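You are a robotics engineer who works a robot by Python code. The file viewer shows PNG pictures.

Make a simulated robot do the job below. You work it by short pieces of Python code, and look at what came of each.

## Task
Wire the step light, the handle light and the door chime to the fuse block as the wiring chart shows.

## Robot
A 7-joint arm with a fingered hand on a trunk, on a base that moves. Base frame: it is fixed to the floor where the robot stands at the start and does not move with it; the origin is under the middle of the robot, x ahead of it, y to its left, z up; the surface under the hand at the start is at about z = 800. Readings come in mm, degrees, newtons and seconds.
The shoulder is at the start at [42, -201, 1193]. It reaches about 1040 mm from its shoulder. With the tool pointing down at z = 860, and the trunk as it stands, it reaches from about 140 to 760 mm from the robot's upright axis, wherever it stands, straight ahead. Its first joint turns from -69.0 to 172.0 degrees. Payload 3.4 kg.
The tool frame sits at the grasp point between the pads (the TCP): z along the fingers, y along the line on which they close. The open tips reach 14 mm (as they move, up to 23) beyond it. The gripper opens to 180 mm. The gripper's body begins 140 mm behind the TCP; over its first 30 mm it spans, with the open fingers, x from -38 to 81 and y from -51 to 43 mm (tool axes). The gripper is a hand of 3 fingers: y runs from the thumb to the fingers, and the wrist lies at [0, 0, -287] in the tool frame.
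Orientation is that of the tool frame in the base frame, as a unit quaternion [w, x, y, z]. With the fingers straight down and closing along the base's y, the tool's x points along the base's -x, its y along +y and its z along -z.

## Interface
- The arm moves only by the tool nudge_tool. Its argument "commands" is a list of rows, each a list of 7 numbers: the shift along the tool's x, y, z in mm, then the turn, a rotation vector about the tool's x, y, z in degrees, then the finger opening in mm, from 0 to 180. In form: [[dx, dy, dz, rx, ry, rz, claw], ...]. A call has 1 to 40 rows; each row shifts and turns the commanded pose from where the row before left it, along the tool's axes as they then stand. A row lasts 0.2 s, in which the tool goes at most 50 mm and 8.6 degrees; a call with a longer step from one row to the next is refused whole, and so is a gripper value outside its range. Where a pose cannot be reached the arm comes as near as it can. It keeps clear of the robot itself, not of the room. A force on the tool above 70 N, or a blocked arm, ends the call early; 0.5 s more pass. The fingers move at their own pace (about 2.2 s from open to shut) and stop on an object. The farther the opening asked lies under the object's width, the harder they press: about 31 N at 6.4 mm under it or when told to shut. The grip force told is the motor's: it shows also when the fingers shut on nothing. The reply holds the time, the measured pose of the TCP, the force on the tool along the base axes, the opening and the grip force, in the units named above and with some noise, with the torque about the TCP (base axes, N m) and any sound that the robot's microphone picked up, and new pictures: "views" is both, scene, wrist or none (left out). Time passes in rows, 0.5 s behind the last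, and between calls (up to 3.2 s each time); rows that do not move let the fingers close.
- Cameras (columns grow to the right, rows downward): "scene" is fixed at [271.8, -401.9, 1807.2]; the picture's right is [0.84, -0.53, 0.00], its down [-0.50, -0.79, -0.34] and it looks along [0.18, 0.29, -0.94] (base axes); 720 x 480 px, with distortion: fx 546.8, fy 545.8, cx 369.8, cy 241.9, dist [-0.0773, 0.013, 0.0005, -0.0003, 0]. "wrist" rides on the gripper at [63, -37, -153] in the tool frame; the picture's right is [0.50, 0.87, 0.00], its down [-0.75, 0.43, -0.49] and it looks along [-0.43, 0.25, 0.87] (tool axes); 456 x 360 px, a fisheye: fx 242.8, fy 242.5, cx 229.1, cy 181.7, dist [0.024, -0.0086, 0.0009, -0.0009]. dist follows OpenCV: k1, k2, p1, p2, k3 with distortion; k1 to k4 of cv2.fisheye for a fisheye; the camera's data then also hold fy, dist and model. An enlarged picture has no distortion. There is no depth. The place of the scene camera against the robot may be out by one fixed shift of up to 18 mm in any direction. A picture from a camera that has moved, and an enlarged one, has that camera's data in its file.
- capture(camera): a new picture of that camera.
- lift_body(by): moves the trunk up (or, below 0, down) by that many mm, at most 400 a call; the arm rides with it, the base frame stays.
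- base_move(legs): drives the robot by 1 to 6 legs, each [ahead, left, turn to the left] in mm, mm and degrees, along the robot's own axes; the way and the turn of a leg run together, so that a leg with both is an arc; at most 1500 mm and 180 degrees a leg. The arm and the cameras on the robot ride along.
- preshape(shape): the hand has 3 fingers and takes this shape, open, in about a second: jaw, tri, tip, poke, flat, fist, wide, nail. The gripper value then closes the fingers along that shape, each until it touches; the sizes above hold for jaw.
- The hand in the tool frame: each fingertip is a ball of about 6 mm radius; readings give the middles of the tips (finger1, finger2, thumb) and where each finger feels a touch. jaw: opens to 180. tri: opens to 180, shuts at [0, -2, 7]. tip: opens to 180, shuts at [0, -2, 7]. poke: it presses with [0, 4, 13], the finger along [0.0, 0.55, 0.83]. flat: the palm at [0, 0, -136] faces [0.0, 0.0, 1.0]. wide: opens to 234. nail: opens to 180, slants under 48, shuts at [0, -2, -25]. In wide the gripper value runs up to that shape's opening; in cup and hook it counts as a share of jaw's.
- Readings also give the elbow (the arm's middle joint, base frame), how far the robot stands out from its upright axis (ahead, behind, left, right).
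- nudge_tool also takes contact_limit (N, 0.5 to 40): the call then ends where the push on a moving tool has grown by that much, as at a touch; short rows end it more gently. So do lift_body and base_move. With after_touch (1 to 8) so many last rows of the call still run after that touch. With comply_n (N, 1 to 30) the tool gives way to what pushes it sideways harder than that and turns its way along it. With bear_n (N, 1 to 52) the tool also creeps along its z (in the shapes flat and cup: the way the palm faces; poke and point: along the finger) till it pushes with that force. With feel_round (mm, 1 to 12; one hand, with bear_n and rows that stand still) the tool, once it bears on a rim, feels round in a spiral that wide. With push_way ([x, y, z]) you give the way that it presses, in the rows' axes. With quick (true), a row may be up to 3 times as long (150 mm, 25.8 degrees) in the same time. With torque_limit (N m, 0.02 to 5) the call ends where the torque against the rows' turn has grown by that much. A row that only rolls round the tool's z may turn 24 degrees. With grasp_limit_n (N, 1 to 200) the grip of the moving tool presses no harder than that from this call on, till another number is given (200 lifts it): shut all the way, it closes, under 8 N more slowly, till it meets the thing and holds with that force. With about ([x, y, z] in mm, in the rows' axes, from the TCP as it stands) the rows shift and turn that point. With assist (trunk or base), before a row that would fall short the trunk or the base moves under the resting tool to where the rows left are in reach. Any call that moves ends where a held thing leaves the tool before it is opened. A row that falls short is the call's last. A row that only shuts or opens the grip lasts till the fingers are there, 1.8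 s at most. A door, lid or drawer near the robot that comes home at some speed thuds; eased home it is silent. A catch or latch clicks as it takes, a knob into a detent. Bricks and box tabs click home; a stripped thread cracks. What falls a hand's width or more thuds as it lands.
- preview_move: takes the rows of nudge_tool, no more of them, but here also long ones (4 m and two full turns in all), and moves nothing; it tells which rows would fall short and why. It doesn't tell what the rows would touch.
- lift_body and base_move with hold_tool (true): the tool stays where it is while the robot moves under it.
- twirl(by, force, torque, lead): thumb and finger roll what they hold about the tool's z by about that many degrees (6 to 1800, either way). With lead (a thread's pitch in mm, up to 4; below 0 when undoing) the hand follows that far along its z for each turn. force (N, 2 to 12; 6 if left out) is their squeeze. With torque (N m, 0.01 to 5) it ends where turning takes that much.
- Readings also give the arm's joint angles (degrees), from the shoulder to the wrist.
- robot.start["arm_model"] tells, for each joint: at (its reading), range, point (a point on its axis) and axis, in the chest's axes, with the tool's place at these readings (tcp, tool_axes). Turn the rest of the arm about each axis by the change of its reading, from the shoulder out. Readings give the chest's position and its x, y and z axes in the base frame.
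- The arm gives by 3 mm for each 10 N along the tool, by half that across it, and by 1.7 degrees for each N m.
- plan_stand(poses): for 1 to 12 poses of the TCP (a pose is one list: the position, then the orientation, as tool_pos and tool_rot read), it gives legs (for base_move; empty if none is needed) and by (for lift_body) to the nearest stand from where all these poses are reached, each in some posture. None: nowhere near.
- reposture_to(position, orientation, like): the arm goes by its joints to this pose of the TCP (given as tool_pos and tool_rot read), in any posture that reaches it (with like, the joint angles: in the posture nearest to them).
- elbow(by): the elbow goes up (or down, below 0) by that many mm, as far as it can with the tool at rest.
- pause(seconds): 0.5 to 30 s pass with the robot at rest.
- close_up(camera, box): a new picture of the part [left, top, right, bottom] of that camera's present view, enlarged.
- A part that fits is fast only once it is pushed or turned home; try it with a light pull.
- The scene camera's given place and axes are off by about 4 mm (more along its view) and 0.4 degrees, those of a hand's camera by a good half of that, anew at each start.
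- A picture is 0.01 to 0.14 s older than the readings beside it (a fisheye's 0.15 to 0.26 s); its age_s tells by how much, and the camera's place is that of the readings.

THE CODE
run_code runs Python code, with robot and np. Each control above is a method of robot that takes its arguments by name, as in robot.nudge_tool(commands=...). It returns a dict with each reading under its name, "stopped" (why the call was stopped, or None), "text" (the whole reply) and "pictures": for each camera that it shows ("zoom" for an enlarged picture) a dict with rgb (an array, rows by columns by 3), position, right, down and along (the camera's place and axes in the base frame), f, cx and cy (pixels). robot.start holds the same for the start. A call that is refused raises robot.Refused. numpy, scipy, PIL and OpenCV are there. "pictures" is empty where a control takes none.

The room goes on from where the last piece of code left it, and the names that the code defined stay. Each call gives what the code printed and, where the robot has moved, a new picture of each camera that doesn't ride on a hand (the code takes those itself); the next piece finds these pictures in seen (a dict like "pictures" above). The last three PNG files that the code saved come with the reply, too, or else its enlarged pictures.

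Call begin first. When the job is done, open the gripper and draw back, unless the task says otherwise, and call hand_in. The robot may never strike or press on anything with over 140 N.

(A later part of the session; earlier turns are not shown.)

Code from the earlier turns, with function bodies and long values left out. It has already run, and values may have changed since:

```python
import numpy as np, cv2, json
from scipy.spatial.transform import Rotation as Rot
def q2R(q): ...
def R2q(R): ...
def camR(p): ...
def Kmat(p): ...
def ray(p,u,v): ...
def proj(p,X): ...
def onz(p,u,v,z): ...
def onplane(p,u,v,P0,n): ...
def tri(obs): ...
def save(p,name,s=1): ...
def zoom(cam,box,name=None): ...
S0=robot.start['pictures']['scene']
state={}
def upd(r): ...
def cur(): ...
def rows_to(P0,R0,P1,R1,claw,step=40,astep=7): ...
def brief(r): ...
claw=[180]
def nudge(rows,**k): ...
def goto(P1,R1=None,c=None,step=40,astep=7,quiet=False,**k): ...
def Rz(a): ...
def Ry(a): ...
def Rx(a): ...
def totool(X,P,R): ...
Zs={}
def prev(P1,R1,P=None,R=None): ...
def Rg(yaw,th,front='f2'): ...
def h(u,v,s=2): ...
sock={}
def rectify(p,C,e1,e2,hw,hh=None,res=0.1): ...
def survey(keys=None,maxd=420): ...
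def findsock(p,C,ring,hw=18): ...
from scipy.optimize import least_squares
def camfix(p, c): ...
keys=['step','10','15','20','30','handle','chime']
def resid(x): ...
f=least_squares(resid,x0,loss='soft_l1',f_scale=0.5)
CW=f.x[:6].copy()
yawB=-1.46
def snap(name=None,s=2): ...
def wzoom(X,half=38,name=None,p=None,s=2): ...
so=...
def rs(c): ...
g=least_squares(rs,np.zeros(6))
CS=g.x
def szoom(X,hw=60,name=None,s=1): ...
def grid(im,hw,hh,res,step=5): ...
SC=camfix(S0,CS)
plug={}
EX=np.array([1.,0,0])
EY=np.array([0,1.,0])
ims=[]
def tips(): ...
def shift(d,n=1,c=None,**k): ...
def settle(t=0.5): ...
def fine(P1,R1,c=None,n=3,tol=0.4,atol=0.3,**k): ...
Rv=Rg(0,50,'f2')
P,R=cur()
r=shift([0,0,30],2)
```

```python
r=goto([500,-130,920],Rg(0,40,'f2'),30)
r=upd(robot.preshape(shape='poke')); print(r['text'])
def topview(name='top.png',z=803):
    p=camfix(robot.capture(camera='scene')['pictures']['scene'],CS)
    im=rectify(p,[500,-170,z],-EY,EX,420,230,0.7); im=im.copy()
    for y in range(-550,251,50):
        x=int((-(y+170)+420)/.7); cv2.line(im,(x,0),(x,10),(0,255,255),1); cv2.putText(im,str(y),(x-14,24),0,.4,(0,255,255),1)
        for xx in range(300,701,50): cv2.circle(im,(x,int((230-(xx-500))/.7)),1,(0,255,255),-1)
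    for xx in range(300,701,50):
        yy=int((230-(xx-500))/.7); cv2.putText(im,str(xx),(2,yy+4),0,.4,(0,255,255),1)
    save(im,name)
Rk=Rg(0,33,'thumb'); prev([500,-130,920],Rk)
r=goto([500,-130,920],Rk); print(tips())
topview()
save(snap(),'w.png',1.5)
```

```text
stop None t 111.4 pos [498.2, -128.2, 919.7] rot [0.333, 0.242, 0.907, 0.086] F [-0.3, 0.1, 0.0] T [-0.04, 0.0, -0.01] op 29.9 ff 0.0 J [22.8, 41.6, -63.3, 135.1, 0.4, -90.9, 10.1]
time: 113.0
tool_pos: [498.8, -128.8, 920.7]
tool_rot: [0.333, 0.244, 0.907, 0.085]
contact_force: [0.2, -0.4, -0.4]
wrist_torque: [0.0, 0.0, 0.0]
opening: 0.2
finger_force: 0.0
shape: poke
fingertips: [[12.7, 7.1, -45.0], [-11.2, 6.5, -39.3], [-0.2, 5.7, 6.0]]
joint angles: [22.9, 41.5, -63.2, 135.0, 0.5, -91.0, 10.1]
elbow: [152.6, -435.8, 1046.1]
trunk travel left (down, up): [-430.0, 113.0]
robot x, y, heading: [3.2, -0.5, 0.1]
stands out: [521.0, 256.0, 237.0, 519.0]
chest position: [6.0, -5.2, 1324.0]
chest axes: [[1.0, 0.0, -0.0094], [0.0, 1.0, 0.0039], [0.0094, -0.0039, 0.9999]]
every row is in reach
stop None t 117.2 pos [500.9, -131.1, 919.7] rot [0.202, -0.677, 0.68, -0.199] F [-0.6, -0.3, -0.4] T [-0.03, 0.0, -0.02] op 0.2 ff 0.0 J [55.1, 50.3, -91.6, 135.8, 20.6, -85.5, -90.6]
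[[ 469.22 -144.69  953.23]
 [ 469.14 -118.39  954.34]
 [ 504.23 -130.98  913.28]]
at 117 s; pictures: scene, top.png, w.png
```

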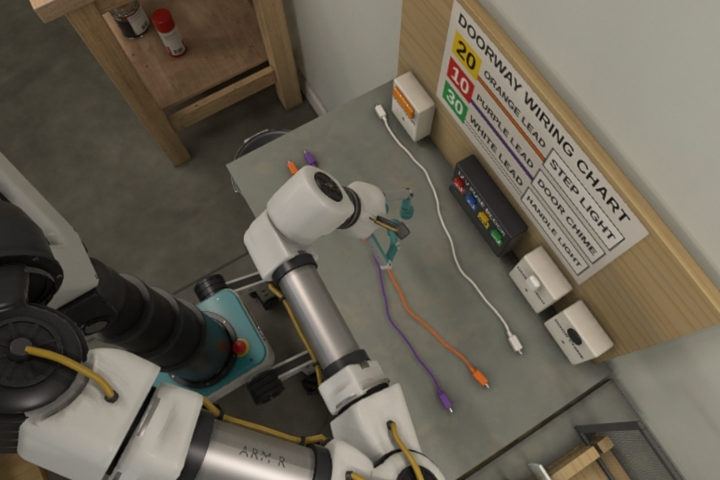

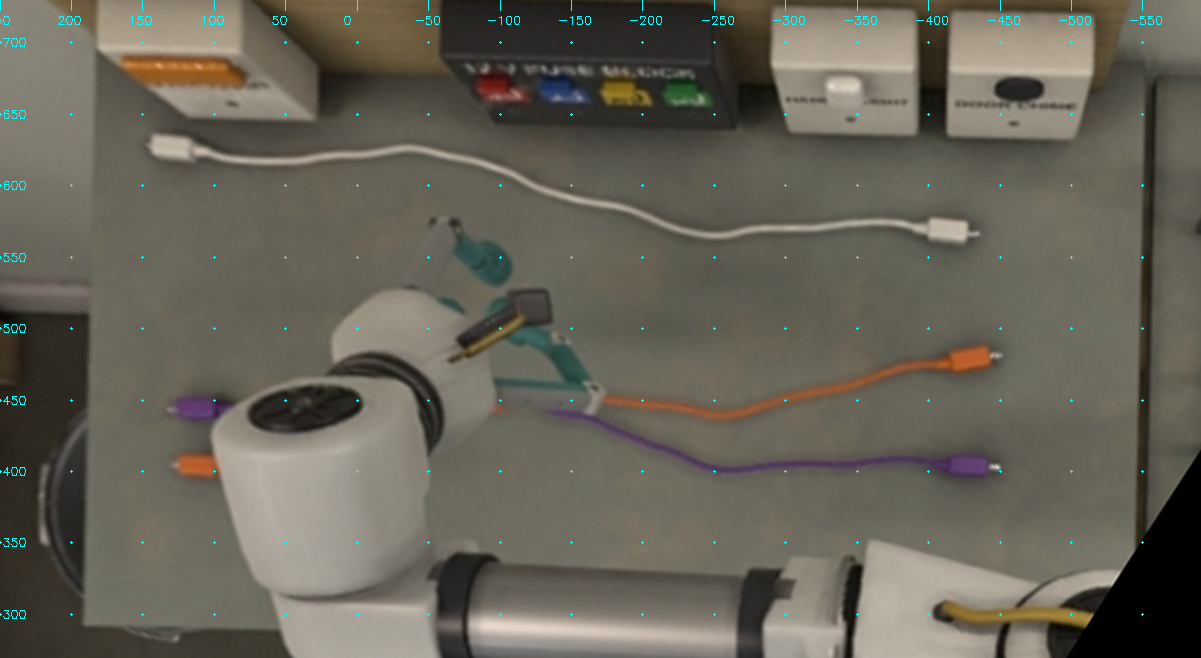

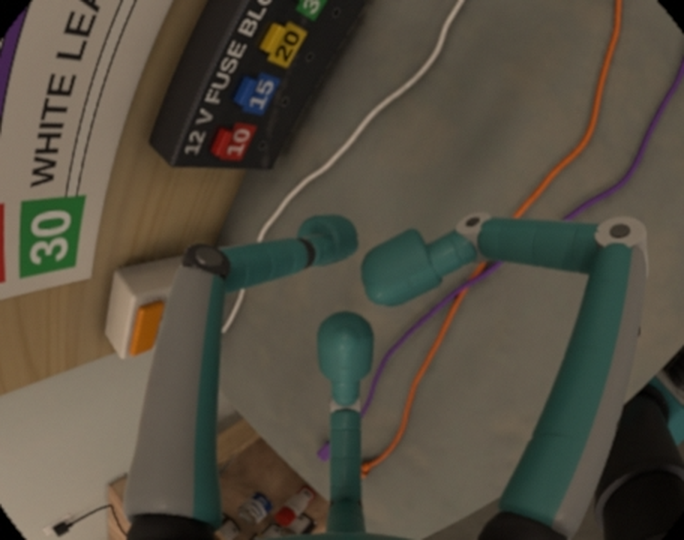

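```python
tipo=np.array([-0.2,5.7,6.0])
def tcp_for(X,R,o): return np.array(X,float)-R@np.array(o,float)
r=goto(tcp_for([600,-25,880],Rk,tipo),Rk)
r=fine(tcp_for([645,-25,830],Rk,tipo),Rk,n=2,contact_limit=4)
z=wzoom(tips()[2],90,'z1.png')
r=shift([0,0,-15],3,contact_limit=3)
r=shift([0,0,-12],12,contact_limit=2); brief(r); print(tips()[2],r.get('touch'))
z=szoom(tips()[2],60,'z2.png')
```

```text
stop None t 119.0 pos [603.3, -25.2, 888.1] rot [-0.2, 0.68, -0.676, 0.201] F [0.5, 0.1, -0.4] T [0.0, -0.02, -0.02] op 0.2 ff 0.1 J [58.8, 29.8, -90.7, 111.6, 25.1, -82.4, -93.3]
fine 1 [-0.71 -1.6   1.46] 0.43 None elbow [322.1, -346.5, 1125.6] F [-0.1, -0.5, -0.3]
stop None t 126.8 pos [646.5, -26.6, 814.3] rot [0.2, -0.676, 0.68, -0.2] F [-0.6, -0.6, -0.1] T [0.01, 0.02, 0.0] op 0.2 ff 0.1 J [55.7, 26.1, -92.4, 96.5, 22.5, -71.3, -95.1]
[649.82 -26.51 807.87] None
at 127 s; pictures: scene, z1.png, z2.png
```

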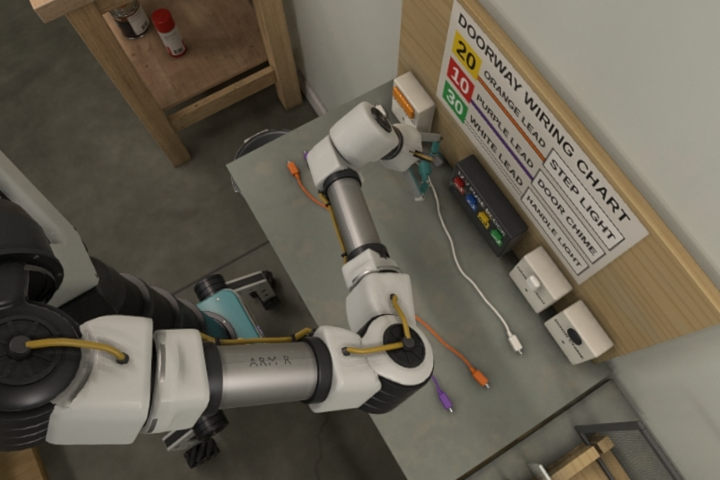

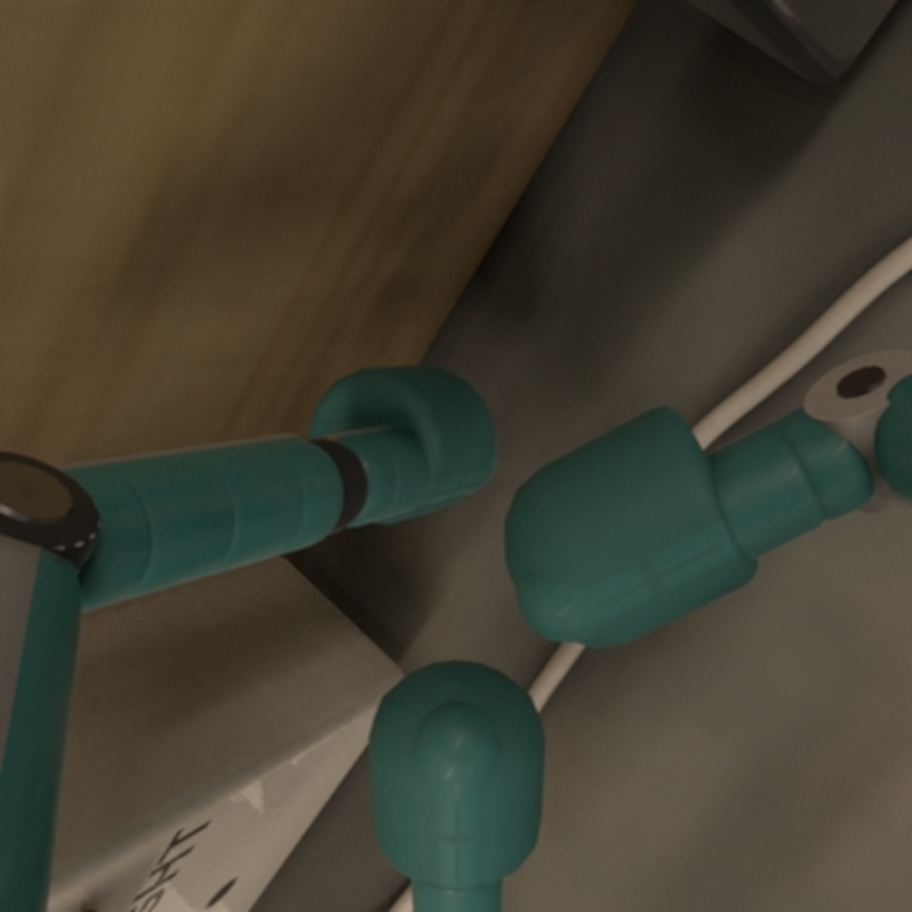

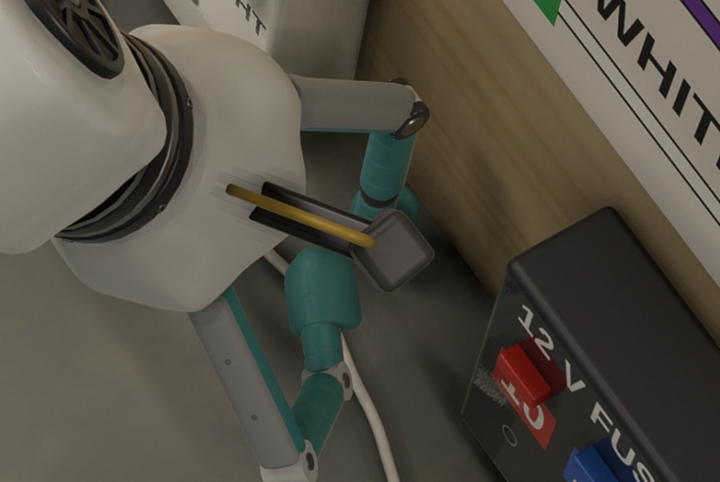

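```python
r=settle(1); brief(r)
r=shift([0,0,-3],6,contact_limit=1.5); brief(r); print(tips()[2],r.get('touch'))
r=shift([0,0,0.5]); brief(r)
for i in range(4):
    dz=807.4-tips()[2][2]
    r=shift([-32,0,np.clip(dz,-1,1)*0.7],5,contact_limit=6); brief(r); print(tips()[2],r.get('touch'))
    if r['stopped']: break
topview()
save(snap(),'w.png',1.5)
```

```text
stop None t 127.8 pos [646.5, -26.4, 814.3] rot [0.2, -0.676, 0.68, -0.2] F [0.7, 0.4, 0.0] T [0.0, 0.0, -0.01] op 0.2 ff 0.0 J [55.7, 26.1, -92.4, 96.5, 22.5, -71.3, -95.1]
stop stopped in row 6: the force on the tool changed by as much as was asked; the commanded pose now lies on the row's line, as far along as the tool got t 129.5 pos [644.3, -27.9, 811.9] rot [0.2, -0.676, 0.68, -0.2] F [0.3, -0.3, 1.4] T [-0.02, 0.01, 0.03] op 0.2 ff 0.0 J [55.6, 26.0, -92.5, 96.4, 22.3, -71.1, -95.0]
[648.53 -28.21 805.35] [None, None, [-0.1, 1.0, 13.2]]
stop None t 130.3 pos [644.8, -28.0, 812.3] rot [0.2, -0.676, 0.68, -0.2] F [-0.5, 0.0, -0.4] T [0.0, 0.03, -0.02] op 0.2 ff 0.0 J [55.6, 26.1, -92.4, 96.5, 22.4, -71.2, -95.1]
stop None t 132.1 pos [613.5, -26.1, 813.9] rot [0.201, -0.676, 0.68, -0.2] F [0.3, -0.8, 0.2] T [-0.02, -0.01, 0.0] op 0.2 ff 0.0 J [53.9, 27.8, -93.2, 101.8, 19.8, -74.2, -92.5]
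[618.   -26.   807.88] None
stop None t 134.1 pos [580.9, -26.2, 812.6] rot [0.2, -0.676, 0.68, -0.199] F [0.8, 0.5, 0.7] T [0.0, 0.0, 0.0] op 0.2 ff 0.0 J [52.2, 29.3, -94.0, 106.7, 17.3, -77.1, -90.2]
[583.95 -27.3  806.  ] None
stop None t 136.0 pos [550.3, -26.4, 813.1] rot [0.2, -0.676, 0.68, -0.199] F [0.0, 0.2, 0.5] T [0.04, -0.01, -0.01] op 0.2 ff 0.2 J [50.5, 30.5, -94.9, 111.3, 14.8, -80.2, -88.0]
[554.87 -26.7  805.45] None
stop None t 137.8 pos [517.1, -27.3, 814.2] rot [0.201, -0.676, 0.68, -0.201] F [0.3, 0.9, 0.8] T [0.04, -0.03, -0.02] op 0.2 ff 0.0 J [48.7, 31.6, -96.1, 115.8, 12.1, -83.3, -85.9]
[521.7  -27.61 806.57] None
at 138 s; pictures: scene, top.png, w.png
```

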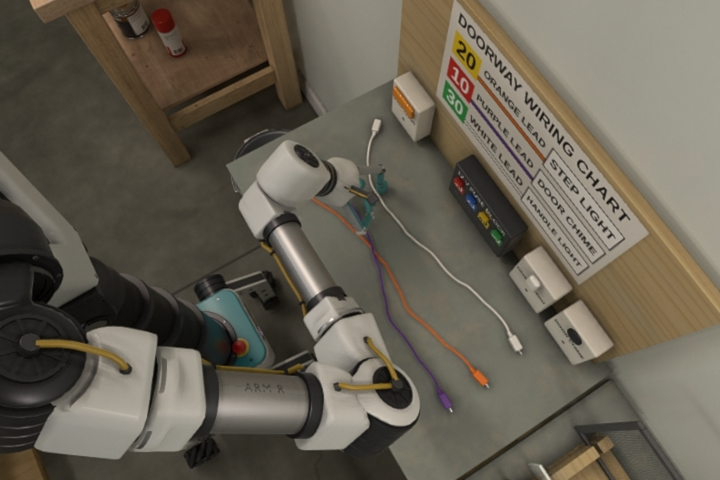

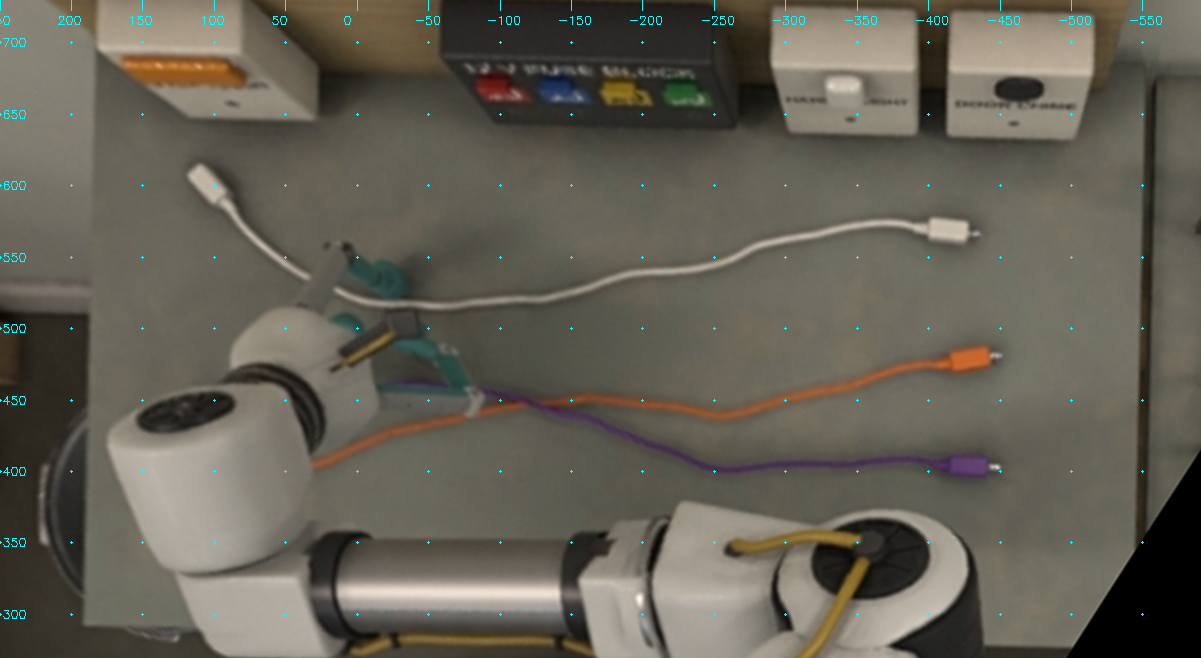

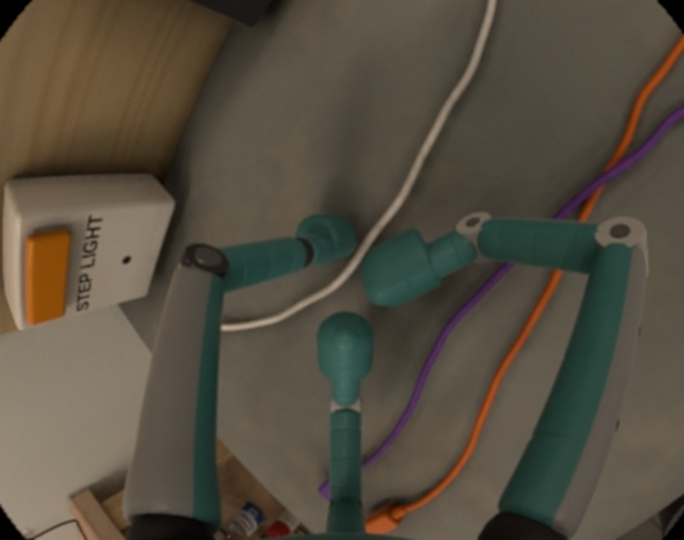

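```python
r=shift([4,0,50],3)
Pn=tcp_for([588,-325,850],Rk,tipo); prev(Pn,Rk)
r=goto(Pn,Rk); print(r['elbow'])
r=goto(tcp_for([588,-325,815],Rk,tipo),Rk,contact_limit=4)
r=shift([0,0,-12],12,contact_limit=1.5); brief(r); print(tips()[2],r.get('touch'))
r=shift([0,0,0.8])
for i in range(3):
    P,R=cur(); dz=813.0-P[2]
    r=shift([-27,0,np.clip(dz,-1,1)*0.7],5,contact_limit=6); brief(r); print(tips()[2],r.get('touch'))
    if r['stopped']: break
r=shift([4,0,70],3)
topview()
save(snap(),'w.png',1.5)
```

```text
every row is in reach
stop None t 141.3 pos [589.3, -324.5, 860.3] rot [0.205, -0.676, 0.679, -0.201] F [0.0, 0.2, -0.9] T [-0.01, 0.0, 0.0] op 0.2 ff 0.0 J [53.0, 67.5, -88.2, 116.0, 26.5, -52.0, -107.6]
[163.5, -546.3, 1217.3]
stop None t 143.3 pos [587.2, -324.7, 823.1] rot [-0.201, 0.679, -0.677, 0.202] F [0.3, 0.0, -0.8] T [0.02, 0.0, 0.0] op 0.2 ff 0.1 J [52.0, 65.3, -91.4, 111.8, 22.9, -48.8, -105.4]
stop None t 146.0 pos [589.9, -326.8, 811.1] rot [-0.197, 0.681, -0.676, 0.202] F [0.1, -0.4, 1.9] T [-0.01, -0.01, 0.0] op 0.2 ff 0.1 J [51.5, 64.5, -91.6, 110.0, 22.7, -48.2, -105.6]
[ 594.47 -327.15  803.46] [None, None, [-1.5, 0.8, 12.6]]
stop None t 148.2 pos [563.3, -326.6, 813.0] rot [-0.197, 0.681, -0.676, 0.202] F [0.1, -0.2, 0.4] T [0.02, -0.02, -0.02] op 0.2 ff 0.1 J [49.5, 67.0, -91.7, 114.0, 19.4, -49.0, -103.1]
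[ 567.87 -326.95  805.36] None
stop None t 149.9 pos [536.8, -327.5, 813.3] rot [-0.198, 0.68, -0.676, 0.202] F [1.4, 0.8, 1.5] T [0.0, 0.01, 0.01] op 0.2 ff 0.0 J [47.1, 69.6, -91.9, 117.5, 15.8, -49.4, -100.5]
[ 541.75 -327.23  806.74] None
stop None t 151.5 pos [508.6, -325.9, 812.4] rot [-0.198, 0.681, -0.676, 0.203] F [1.9, 0.3, 2.7] T [0.03, 0.0, -0.02] op 0.2 ff 0.1 J [44.6, 72.0, -92.2, 120.7, 11.9, -49.8, -97.7]
[ 513.56 -325.63  805.84] None
at 153 s; pictures: scene, top.png, w.png
```

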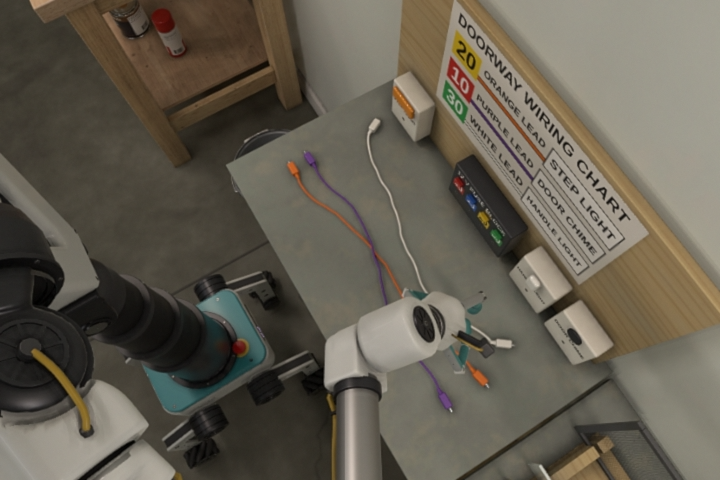

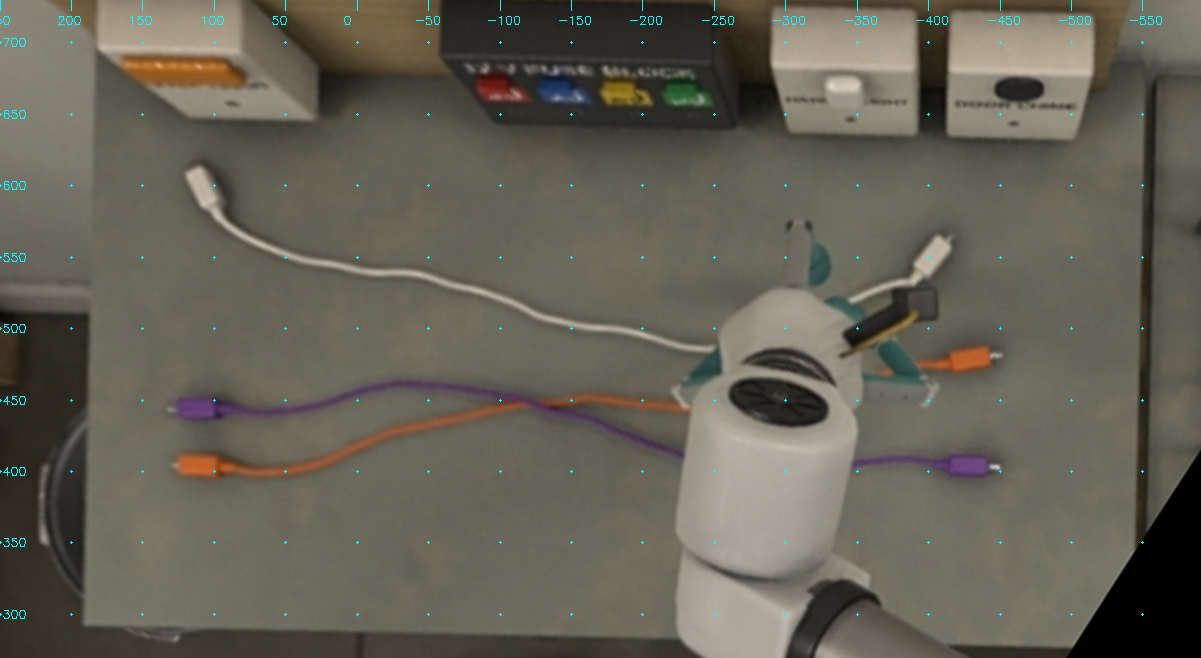

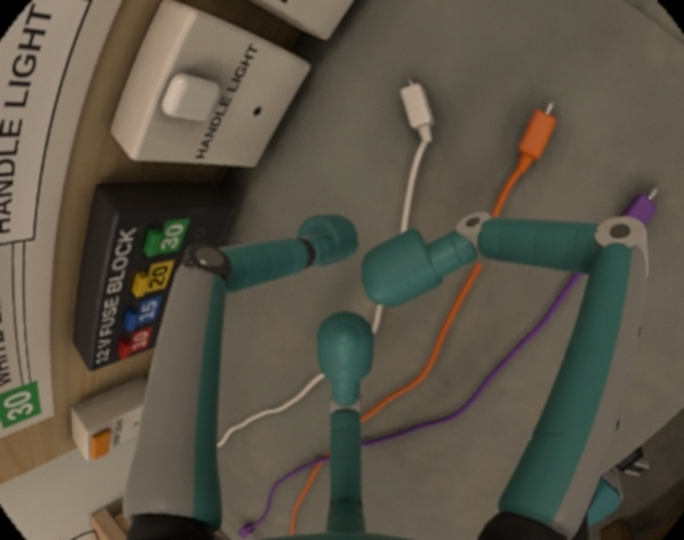

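```python
r=shift([-10,0,40],2)
r=upd(robot.preshape(shape='jaw'))
r=nudge([[0,0,0,0,0,0,36]])
Rv=Rg(-20,50,'f2'); prev([520,-380,900],Rv)
r=goto([520,-380,900],Rv,36); print(r['elbow'])
for i in range(3): r=settle(); print('pause',r['tool_pos'],r['tool_rot'])
for i in range(3): r=shift([0,0,0]); print('zero',r['tool_pos'],r['tool_rot'])
for d in ([1,0,0],[1,0,0],[1,0,0],[0,1,0],[0,1,0],[0,-1,0],[0,-1,0],[0,0,-1],[0,0,-1],[0,0,1],[0,0,1],[5,0,0],[-5,0,0],[0,0,5],[0,0,-5],[0,.4,0],[0,.4,0],[0,.4,0]):
    P0=cur()[0]; r=shift(d); print(d,cur()[0]-P0,r['tool_pos'],r['tool_rot'])
```

```text
every row is in reach
stop None t 162.3 pos [521.0, -380.4, 902.3] rot [0.424, 0.385, 0.819, 0.035] F [0.2, 0.6, -0.2] T [-0.02, 0.01, -0.01] op 35.8 ff 0.0 J [29.9, 73.9, -77.5, 126.9, -8.6, -68.5, 44.7]
[98.0, -561.7, 1208.0]
pause [521.0, -380.3, 902.3] [0.424, 0.385, 0.819, 0.035]
pause [520.9, -380.3, 902.3] [0.424, 0.385, 0.819, 0.035]
pause [520.9, -380.3, 902.3] [0.426, 0.384, 0.819, 0.034]
zero [520.9, -380.3, 902.3] [0.426, 0.384, 0.819, 0.034]
zero [520.9, -380.3, 902.3] [0.426, 0.384, 0.819, 0.034]
zero [520.9, -380.3, 902.3] [0.426, 0.384, 0.819, 0.034]
[1, 0, 0] [ 0.  -0.1  0. ] [520.9, -380.4, 902.3] [0.426, 0.384, 0.819, 0.034]
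[1, 0, 0] [ 2.6 -0.9  1.1] [523.5, -381.3, 903.4] [0.426, 0.384, 0.819, 0.034]
[1, 0, 0] [-0.1  0.  -0.1] [523.4, -381.3, 903.3] [0.426, 0.384, 0.819, 0.034]
[0, 1, 0] [ 0.5  0.2 -0.3] [523.9, -381.1, 903.0] [0.426, 0.384, 0.819, 0.034]
[0, 1, 0] [-0.1  2.8  0. ] [523.8, -378.3, 903.0] [0.425, 0.384, 0.819, 0.035]
[0, -1, 0] [-0.8 -0.6 -0.9] [523.0, -378.9, 902.1] [0.426, 0.384, 0.819, 0.034]
[0, -1, 0] [ 0.  -0.4 -0.4] [523.0, -379.3, 901.7] [0.425, 0.383, 0.819, 0.035]
[0, 0, -1] [-0.4  0.1 -0.3] [522.6, -379.2, 901.4] [0.425, 0.384, 0.819, 0.034]
[0, 0, -1] [ 0.   0.2 -0.4] [522.6, -379.0, 901.0] [0.425, 0.384, 0.819, 0.034]
[0, 0, 1] [-0.1  0.2  0.1] [522.5, -378.8, 901.1] [0.425, 0.384, 0.819, 0.034]
[0, 0, 1] [-0.2 -0.1  0. ] [522.3, -378.9, 901.1] [0.425, 0.384, 0.819, 0.034]
[5, 0, 0] [ 5.1 -0.4  0.8] [527.4, -379.3, 901.9] [0.424, 0.385, 0.819, 0.034]
[-5, 0, 0] [-5.7 -0.9  0.1] [521.7, -380.2, 902.0] [0.425, 0.384, 0.819, 0.034]
[0, 0, 5] [0.7 0.2 5.4] [522.4, -380.0, 907.4] [0.424, 0.384, 0.819, 0.035]
[0, 0, -5] [ 0.5 -0.2 -5.9] [522.9, -380.2, 901.5] [0.426, 0.384, 0.819, 0.033]
[0, 0.4, 0] [-2.   0.4 -0.4] [520.9, -379.8, 901.1] [0.425, 0.384, 0.819, 0.034]
[0, 0.4, 0] [1.7 1.4 0.4] [522.6, -378.4, 901.5] [0.425, 0.384, 0.819, 0.035]
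[0, 0.4, 0] [ 0.1 -1.8  0.8] [522.7, -380.2, 902.3] [0.425, 0.384, 0.819, 0.034]
at 174 s; pictures: scene
```

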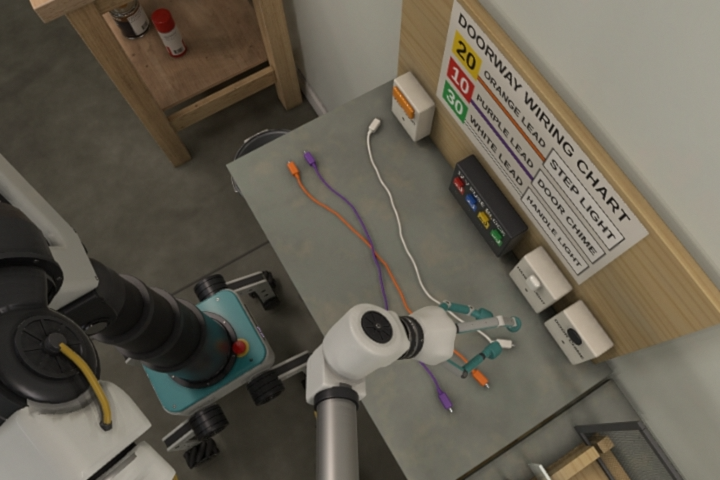

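```python
def fine(P1,R1,c=None,n=6,tol=0.7,atol=0.5,gain=0.6,verbose=True,**k):
    P1=np.array(P1,float)
    for i in range(n):
        P,R=cur(); e=np.linalg.norm(P-P1); ea=np.degrees(Rot.from_matrix(R.T@R1).magnitude())
        if i>0 and e<tol and ea<atol: break
        g_=1 if e>4 else gain
        Rn=R1 if ea>atol*0.7 else R
        r=goto(P+g_*(P1-P),Rn,c,quiet=True,**k)
        if r['stopped']: break
    if verbose: print('fine',i,np.round(cur()[0]-P1,2),round(np.degrees(Rot.from_matrix(cur()[1].T@R1).magnitude()),2),r['stopped'],'elbow',r['elbow'],'F',r['contact_force'])
    return r
PL,PW,PH,PIN=28.,14.,13.,9.
def plugpts(C,Rp):
    # C: middle of the body; Rp columns: pin way, left, up
    L=[]
    cs=np.array([[sx*PL/2,sy*PW/2,sz*PH/2] for sx in(-1,1) for sy in(-1,1) for sz in(-1,1)])
    for i in range(8):
        for j in range(i+1,8):
            if np.sum(cs[i]!=cs[j])==1: L.append(np.array([cs[i],cs[j]]))
    t=np.linspace(0,2*np.pi,17)
    for x,r_ in((PL/2,2.75),(PL/2+PIN,2.75),(-PL/2-10,2.8)):
        L.append(np.c_[np.full(17,x),r_*np.cos(t),r_*np.sin(t)])
    L.append(np.array([[PL/2,0,0],[PL/2+PIN,0,0]]))
    return [np.array(C)+l@Rp.T for l in L]
def overlay(p,C,Rp,size=480,mm=34,extra=(),draw=True,ctr=None):
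    ctr=C if ctr is None else ctr
    u,v=proj(p,ctr); d=(np.array(ctr)-p['position'])@p['along']; hpx=mm*p['f']/d; s=size/(2*hpx)
    M=np.array([[s,0,size/2-s*u],[0,s,size/2-s*v]])
    im=cv2.warpAffine(p['rgb'],M,(size,size),flags=cv2.INTER_CUBIC)
    if draw:
        for l in plugpts(C,Rp):
            uv=proj(p,l)*s+M[:,2]
            cv2.polylines(im,[np.round(uv*16).astype(np.int32)],False,(255,255,0),1,cv2.LINE_AA,4)
        for X in extra:
            uv=proj(p,X)*s+M[:,2]; cv2.drawMarker(im,tuple(int(round(a)) for a in uv),(255,0,0),cv2.MARKER_CROSS,10,1)
    q=dict(p); q.update(rgb=im,f=p['f']*s,cx=p['cx']*s+M[0,2],cy=p['cy']*s+M[1,2]); q.pop('fy',None)
    return q
r=goto([490,-340,890],Rg(-20,30,'f2'),100); r=settle()
C=np.array([550,-403,806.8]); Rp=Rz(-40)
a=wzoom(C,38); b=szoom(C,60)
oa=overlay(a,C,Rp,600,draw=False); ob=overlay(b,C,Rp,600,draw=False)
save(np.hstack([oa['rgb'],ob['rgb']]),'z1.png')
save(grid(rectify(b,[*C[:2],813],-EY,EX,35,30,.1),35,30,.1),'z2.png')
```

```text
stop None t 175.5 pos [490.7, -338.4, 892.4] rot [0.258, 0.409, 0.875, 0.028] F [0.7, -0.5, 0.7] T [0.0, 0.0, -0.01] op 100.2 ff 0.1 J [37.7, 71.9, -73.4, 132.8, 23.9, -74.3, 31.0]
at 176 s; pictures: scene, z1.png, z2.png
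```

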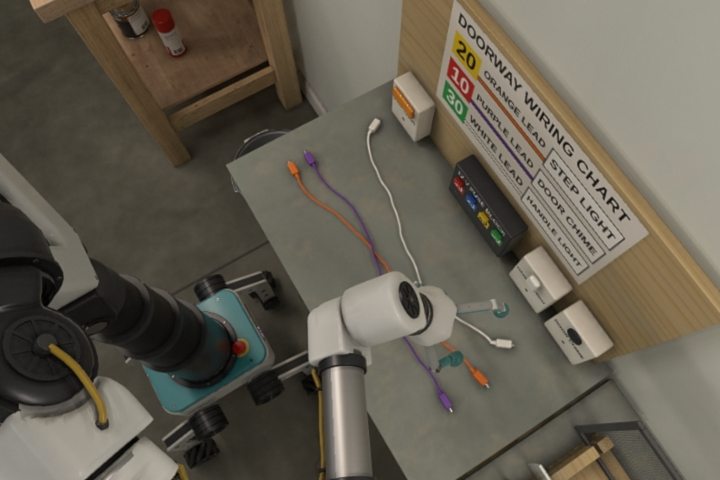

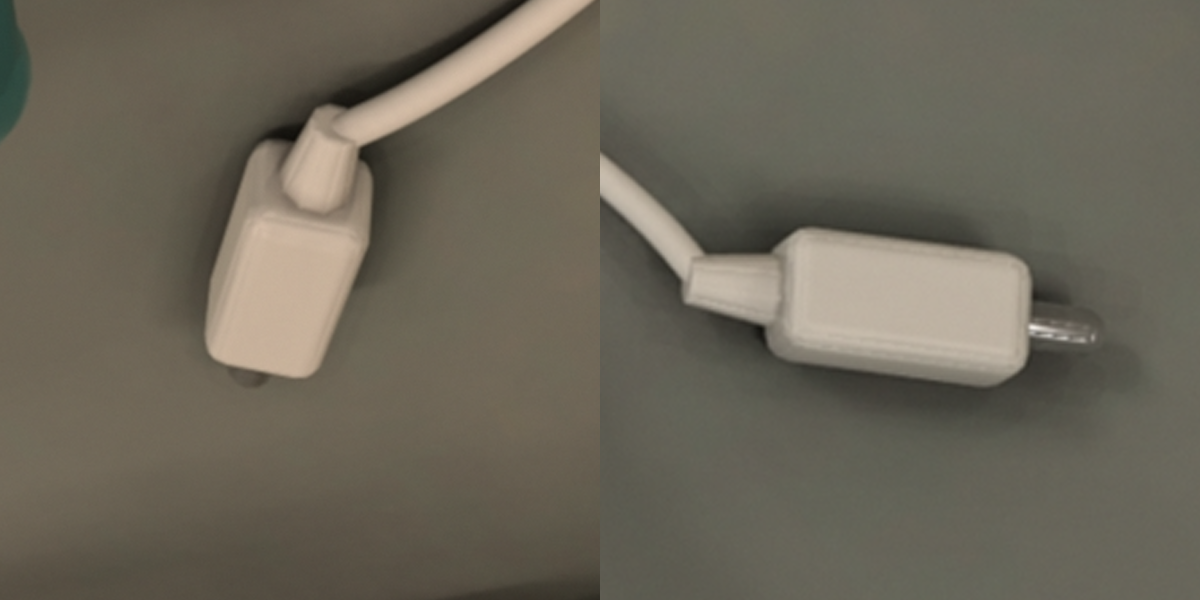

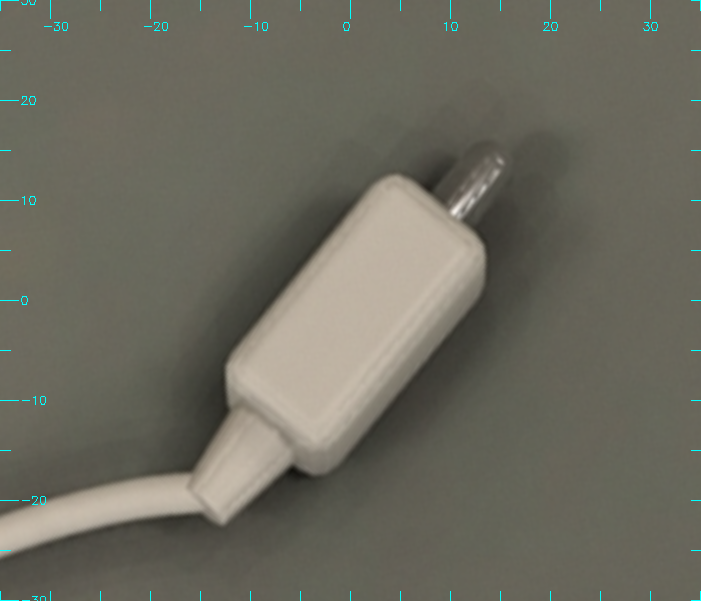

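```python
from scipy.spatial import ConvexHull
from scipy.ndimage import map_coordinates, gaussian_filter
DIM=dict(L=28.,W=14.,H=14.,r=2.0,pin=9.,pr=2.75,sl=10.,s1=4.0,s2=2.8)
_k=np.arange(150)+.5; _sph=np.c_[np.cos(np.pi*(1+5**.5)*_k)*np.sqrt(1-(1-2*_k/150)**2),np.sin(np.pi*(1+5**.5)*_k)*np.sqrt(1-(1-2*_k/150)**2),1-2*_k/150]
def parts(D):
    r=D['r']; cs=np.array([[sx*(D['L']/2-r),sy*(D['W']/2-r),sz*(D['H']/2-r)] for sx in(-1,1) for sy in(-1,1) for sz in(-1,1)])
    body=(cs[:,None]+r*_sph[None]).reshape(-1,3)
    t=np.linspace(0,2*np.pi,32,endpoint=False)
    ring=lambda x,r_: np.c_[np.full(32,x),r_*np.cos(t),r_*np.sin(t)]
    sr=np.r_[ring(-D['L']/2,D['s1']),ring(-D['L']/2-D['sl'],D['s2'])]
    pin=np.r_[ring(D['L']/2,D['pr']),np.array([D['L']/2+D['pin']-D['pr'],0,0])+D['pr']*_sph]
    return [body,sr,pin]
def feat(rgb,col):
    a=gaussian_filter(rgb.astype(float),(1,1,0)); R_,G_,B_=a[...,0],a[...,1],a[...,2]
    teal=((G_-R_)>12)&((B_-R_)>6)&(G_>B_-10)
    s=R_+G_+B_+30
    f={'w':np.log(s)*100,'o':(R_-G_)/s*400,'p':(B_-G_)/s*500}[col]
    return f,teal
def contour(p,C,Rp,D,step=0.6):
    ps=parts(D); uvs=[proj(p,C+x@Rp.T) for x in ps]; hs=[ConvexHull(u).vertices for u in uvs]
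    ppm=p['f']/((C-p['position'])@p['along']); out=[]
    for i,(x,u,hv) in enumerate(zip(ps,uvs,hs)):
        ctr=u[hv].mean(0); seg=np.linalg.norm(u[np.roll(hv,-1)]-u[hv],axis=1); cum=np.r_[0,np.cumsum(seg)]
        for s_ in np.arange(0,cum[-1],step*ppm):
            j=np.searchsorted(cum,s_,'right')-1; a,b=hv[j],hv[(j+1)%len(hv)]; t=(s_-cum[j])/seg[j]
            q=u[a]*(1-t)+u[b]*t; d=u[b]-u[a]; n=np.array([d[1],-d[0]])/seg[j]
            if n@(q-ctr)<0: n=-n
            if any(cv2.pointPolygonTest(uvs[m][hs[m]].astype(np.float32),(float(q[0]),float(q[1])),True)>-0.4*ppm for m in range(3) if m!=i): continue
            out.append((i,a,b,t,q,n))
    return out,ppm
def fitplug(vs,C,Rp,col,table=False,dims=(),iters=6,D=None,wpos=0.02,wrot=0.02,rng0=3.0,verbose=True):
    D=dict(D or DIM); C=np.array(C,float); C0=C.copy(); Rp0=Rp.copy()
    F=[feat(v['rgb'],col) for v in vs]
    for it in range(iters):
        rng=max(0.9,rng0*0.7**it); M=[]
        for v,(f_,teal) in zip(vs,F):
            cs,ppm=contour(v,C,Rp,D); ss=np.linspace(-rng,rng,41)*ppm; m=[]
            for i,a,b,t,q,n in cs:
                if i==2: continue
                pts=q+ss[:,None]*n
                if pts.min()<2 or pts[:,0].max()>f_.shape[1]-3 or pts[:,1].max()>f_.shape[0]-3: continue
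                if map_coordinates(teal,pts[:,::-1].T,order=0).any(): continue
                dl=max(1.2,0.25*ppm)*n
                g=map_coordinates(f_,(pts-dl)[:,::-1].T,order=1)-map_coordinates(f_,(pts+dl)[:,::-1].T,order=1)
                j=np.argmax(g)
                if g[j]<(9 if col=='w' else 12) or j in(0,40): continue
                m.append((i,a,b,t,pts[j],n))
            M.append((m,ppm))
        def unpack(x):
            D2=dict(D)
            for k,dn in enumerate(dims): D2[dn]=D[dn]+x[6+k]
            return C+x[:3],Rot.from_rotvec(np.radians(x[3:6])).as_matrix()@Rp,D2
        def res(x):
            C2,R2,D2=unpack(x); ps=parts(D2); o=[]
            for v,(m,ppm) in zip(vs,M):
                if len(m)<2: continue
                X=np.array([ps[i][a]*(1-t)+ps[i][b]*t for i,a,b,t,_,_ in m])
                uv=proj(v,C2+X@R2.T); o+=list(((uv-np.array([k[4] for k in m]))*np.array([k[5] for k in m])).sum(1)/ppm)
            pr=list(wpos*(C2-C0))+list(wrot*np.degrees(Rot.from_matrix(R2@Rp0.T).as_rotvec()))
            if table: pr+=[2*(C2[2]-800.3-D2['H']/2),60*R2[2,0],60*R2[2,1]]
            return np.r_[o,pr]
        s=least_squares(res,np.zeros(6+len(dims)),loss='soft_l1',f_scale=0.15,diff_step=None,x_scale=1.0,max_nfev=15)
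        C,Rp,D=unpack(s.x)
    e=Rot.from_matrix(Rp).as_euler('ZYX',degrees=True)
    if verbose: print('fit C',C,'yaw,pitch(down+),roll',e,'n',[len(m) for m,_ in M],'med',round(float(np.median(np.abs(s.fun[:-6]))),2),{k:round(D[k],2) for k in dims})
    return C,Rp,D
def show(vs,C,Rp,name,size=500,mm=32,D=None,extra=()):
    ims=[]
    for v in vs:
        o=overlay(v,C,Rp,size,mm,draw=False); im=o['rgb'].copy()
        for i,a,b,t,q,n in contour(o,C,Rp,D or DIM,0.9)[0]: cv2.circle(im,(int(q[0]*16),int(q[1]*16)),14,(255,255,0),-1,cv2.LINE_AA,4)
        for X in extra:
            uv=proj(o,X); cv2.drawMarker(im,tuple(int(round(a)) for a in uv),(255,0,0),cv2.MARKER_CROSS,10,1)
        ims.append(im)
    save(np.hstack(ims),name)
C1,R1_,D1=fitplug([a,b],[549.5,-403.5,807.3],Rz(-38),'w',dims=('L','W','H','r','sl','s1','s2'))
show([a,b],C1,R1_,'z1.png',600,D=D1)
```

```text
fit C [ 547.98 -403.52  811.04] yaw,pitch(down+),roll [-42.04  -9.3    2.68] n [40, 148] med 0.07 {'L': np.float64(28.54), 'W': np.float64(12.86), 'H': np.float64(25.02), 'r': np.float64(4.09), 'sl': np.float64(9.46), 's1': np.float64(4.04), 's2': np.float64(2.73)}
at 176 s; pictures: z1.png
```

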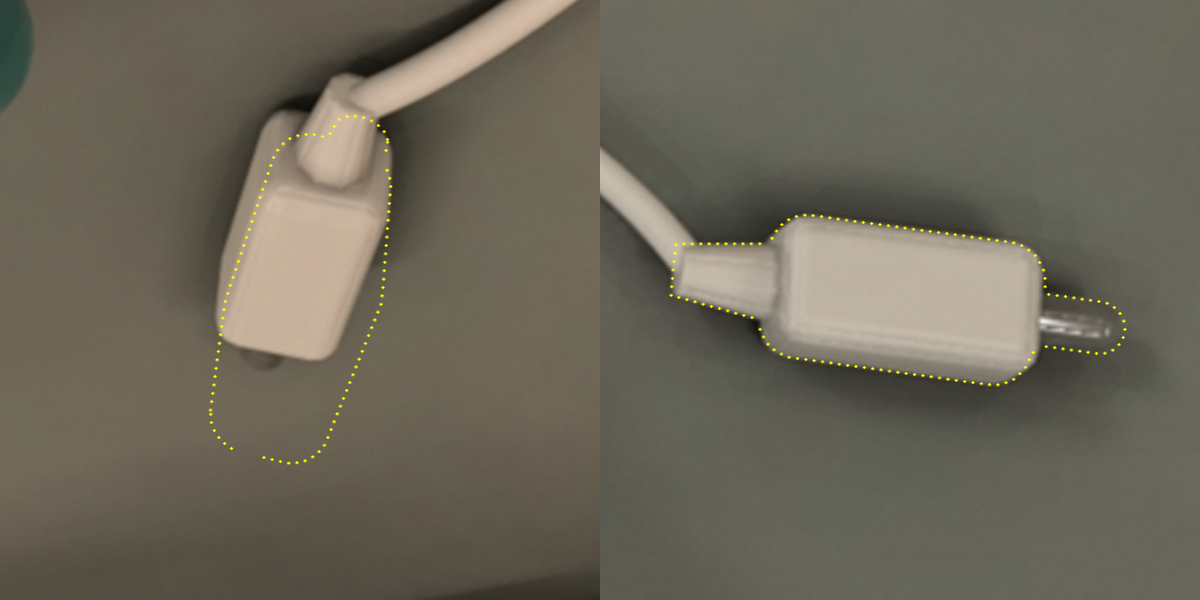

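```python
Ca,Ra,Da=fitplug([a],[549.5,-403.5,807.3],Rz(-40),'w',table=True)
Cb,Rb,Db=fitplug([b],[549.5,-403.5,807.3],Rz(-40),'w',table=True)
Ca,Ra,Da=fitplug([a],Ca,Ra,'w',table=True,dims=('L','W','H','r'),rng0=1.5)
Cb,Rb,Db=fitplug([b],Cb,Rb,'w',table=True,dims=('L','W','r','sl','s1','s2'),rng0=1.5)
show([a],Ca,Ra,'z1.png',600,D=Da); show([b],Cb,Rb,'z2.png',600,D=Db)
```

```text
fit C [ 544.   -401.94  807.23] yaw,pitch(down+),roll [-40.03  -0.16   4.71] n [106] med 0.13 {}
fit C [ 549.   -403.35  807.28] yaw,pitch(down+),roll [-40.13  -0.06   3.19] n [153] med 0.05 {}
fit C [ 542.93 -400.98  807.2 ] yaw,pitch(down+),roll [-40.49   0.05  -0.02] n [117] med 0.04 {'L': np.float64(26.79), 'W': np.float64(13.54), 'H': np.float64(13.81), 'r': np.float64(2.88)}
fit C [ 549.11 -403.44  807.3 ] yaw,pitch(down+),roll [-40.08   0.01   0.02] n [145] med 0.04 {'L': np.float64(28.2), 'W': np.float64(14.05), 'r': np.float64(3.46), 'sl': np.float64(9.76), 's1': np.float64(4.12), 's2': np.float64(2.7)}
at 176 s; pictures: z1.png, z2.png
```

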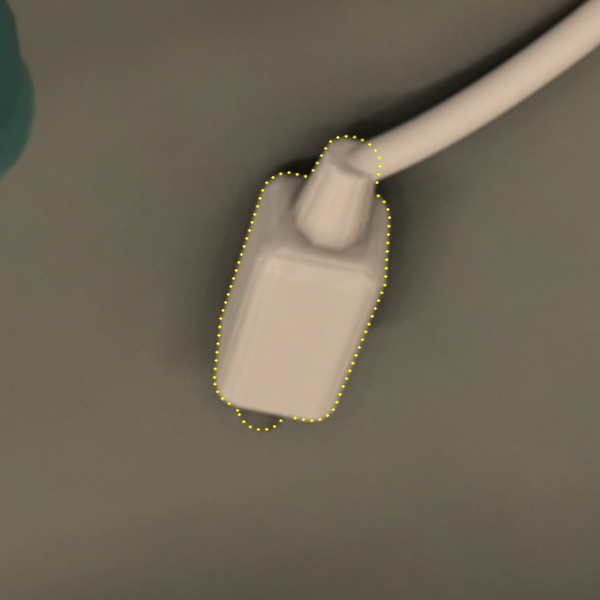

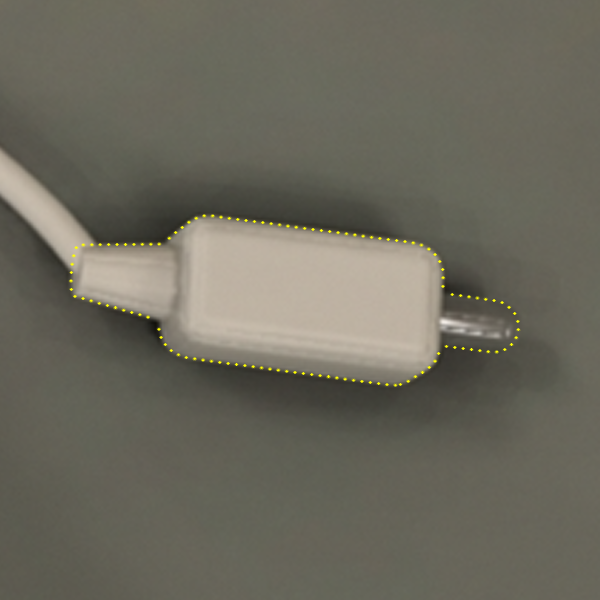

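```python
print(camR(a)@camR(snap()).T)
DIM.update(r=3.0,s1=4.1,s2=2.7)
pl={'wR':(np.array([549.1,-403.4,807.3]),Rz(-40.2),'w'),'oR':(np.array([476.8,-429.8,807.3]),Rz(-82),'o'),'pR':(np.array([402.8,-428.6,807.3]),Rz(-93),'p')}
obsP=[]; obsPS=[]
def rawz(X,half=38):
    W=snap(); u,v=proj(W,X)
    if not(50<u<406 and 45<v<315): return None
    return zoom('wrist',[u-half,v-half,u+half,v+half])
def fitray(z,C,Rp,col,verbose=False):
    best=None
    f_,teal=feat(z['rgb'],col)
    # coarse search in the table plane
    cs,ppm=contour(z,C,Rp,DIM); Q=np.array([c[4] for c in cs if c[0]<2]); N=np.array([c[5] for c in cs if c[0]<2])
    for du in np.arange(-8,8.1,.5):
        for dv in np.arange(-8,8.1,.5):
            q=Q+np.array([du,dv])*ppm
            g=np.clip(map_coordinates(f_,(q-.7*ppm*N)[:,::-1].T,order=1,mode='nearest')-map_coordinates(f_,(q+.7*ppm*N)[:,::-1].T,order=1,mode='nearest'),-30,30).mean()
            if best is None or g>best[0]: best=(g,du,dv)
    u,v=proj(z,C)+np.array(best[1:])*ppm
    C2=onz(z,u,v,C[2])
    C2,R2,_=fitplug([z],C2,Rp,col,table=True,rng0=1.5,iters=3,verbose=verbose)
    return C2,R2,best[0]
def surveyP():
    for k,(C,Rp,col) in pl.items():
        z=rawz(C)
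        if z is None: continue
        zc=camfix(z,CW); C2,R2,s=fitray(zc,C,Rp,col)
        print('  ',k,C2,round(Rot.from_matrix(R2).as_euler('ZYX',degrees=True)[0],1),round(s,1))
        if s>20: obsP.append(dict(k=k,uv=proj(zc,C2),cam={a:b for a,b in z.items() if a!='rgb'},z=z,s=s))
surveyP()
for Pp,Rp_ in [([480,-400,880],Rg(0,0,'f2')),([470,-400,880],Rg(-70,35,'f2')),([470,-420,870],Rg(-90,45,'thumb')),([470,-400,880],Rg(-30,0,'thumb')),([480,-420,880],Rg(50,30,'thumb')),([480,-420,880],Rg(70,35,'f2'))]:
    pr=prev(Pp,Rp_)
    if 'every row' not in pr['text']: continue
    r=goto(Pp,Rp_,130,quiet=True); r=settle(.8); print(r['joint angles'],r['elbow']); surveyP()
save(snap(),'w.png')
```

```text
[[1. 0. 0.]
 [0. 1. 0.]
 [0. 0. 1.]]
   wR [ 546.66 -403.19  803.67] -40.0 28.8
   oR [ 473.34 -426.38  807.28] -79.4 18.1
   pR [ 402.61 -429.74  800.88] -93.0 28.7
every row is in reach
[53.6, 70.6, -70.9, 113.2, 72.6, -80.4, -18.1] [155.8, -553.9, 1235.7]
   wR [ 545.39 -402.8   802.35] -39.8 29.0
   oR [ 473.8  -428.78  803.1 ] -80.8 29.2
   pR [ 400.26 -427.63  800.68] -93.0 28.8
every row is in reach
[42.6, 60.0, -75.1, 123.8, 29.8, -104.5, 72.2] [176.2, -520.0, 1169.8]
   wR [ 547.45 -402.65  803.51] -40.0 25.2
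   oR [ 476.87 -429.51  802.78] -80.9 28.8
   pR [ 402.96 -429.45  801.72] -93.3 23.5
every row is in reach
[60.4, 51.7, -95.7, 111.4, 42.8, -112.5, -24.5] [247.8, -482.9, 1189.4]
   wR [ 545.95 -404.92  807.29] -39.7 17.0
   oR [ 475.26 -431.31  806.44] -80.6 29.0
   pR [ 401.73 -429.67  806.92] -92.4 16.0
every row is in reach
[68.0, 73.2, -89.0, 115.2, 74.7, -74.4, -106.0] [151.9, -560.3, 1274.3]
   wR [ 546.61 -405.93  807.25] -40.0 23.5
   oR [ 476.55 -430.93  804.71] -80.9 29.4
   pR [ 402.84 -429.36  802.07] -92.6 29.4
would fall short: row 5, 6 (row 5: joint 7 at its end (1 is at the shoulder); short by 3.0 mm and 10.0 degrees; another posture of the arm reaches the last pose; with assist the robot looks for a place from which the rows are in reach)
every row is in reach
[60.7, 82.6, -82.4, 98.5, 117.8, -52.2, -131.1] [95.6, -579.4, 1289.1]
   wR [ 549.49 -403.46  802.54] -39.5 29.2
   oR [ 477.65 -430.3   803.14] -81.3 29.1
   pR [ 403.82 -427.95  801.85] -92.7 29.2
at 194 s; pictures: scene, w.png
```

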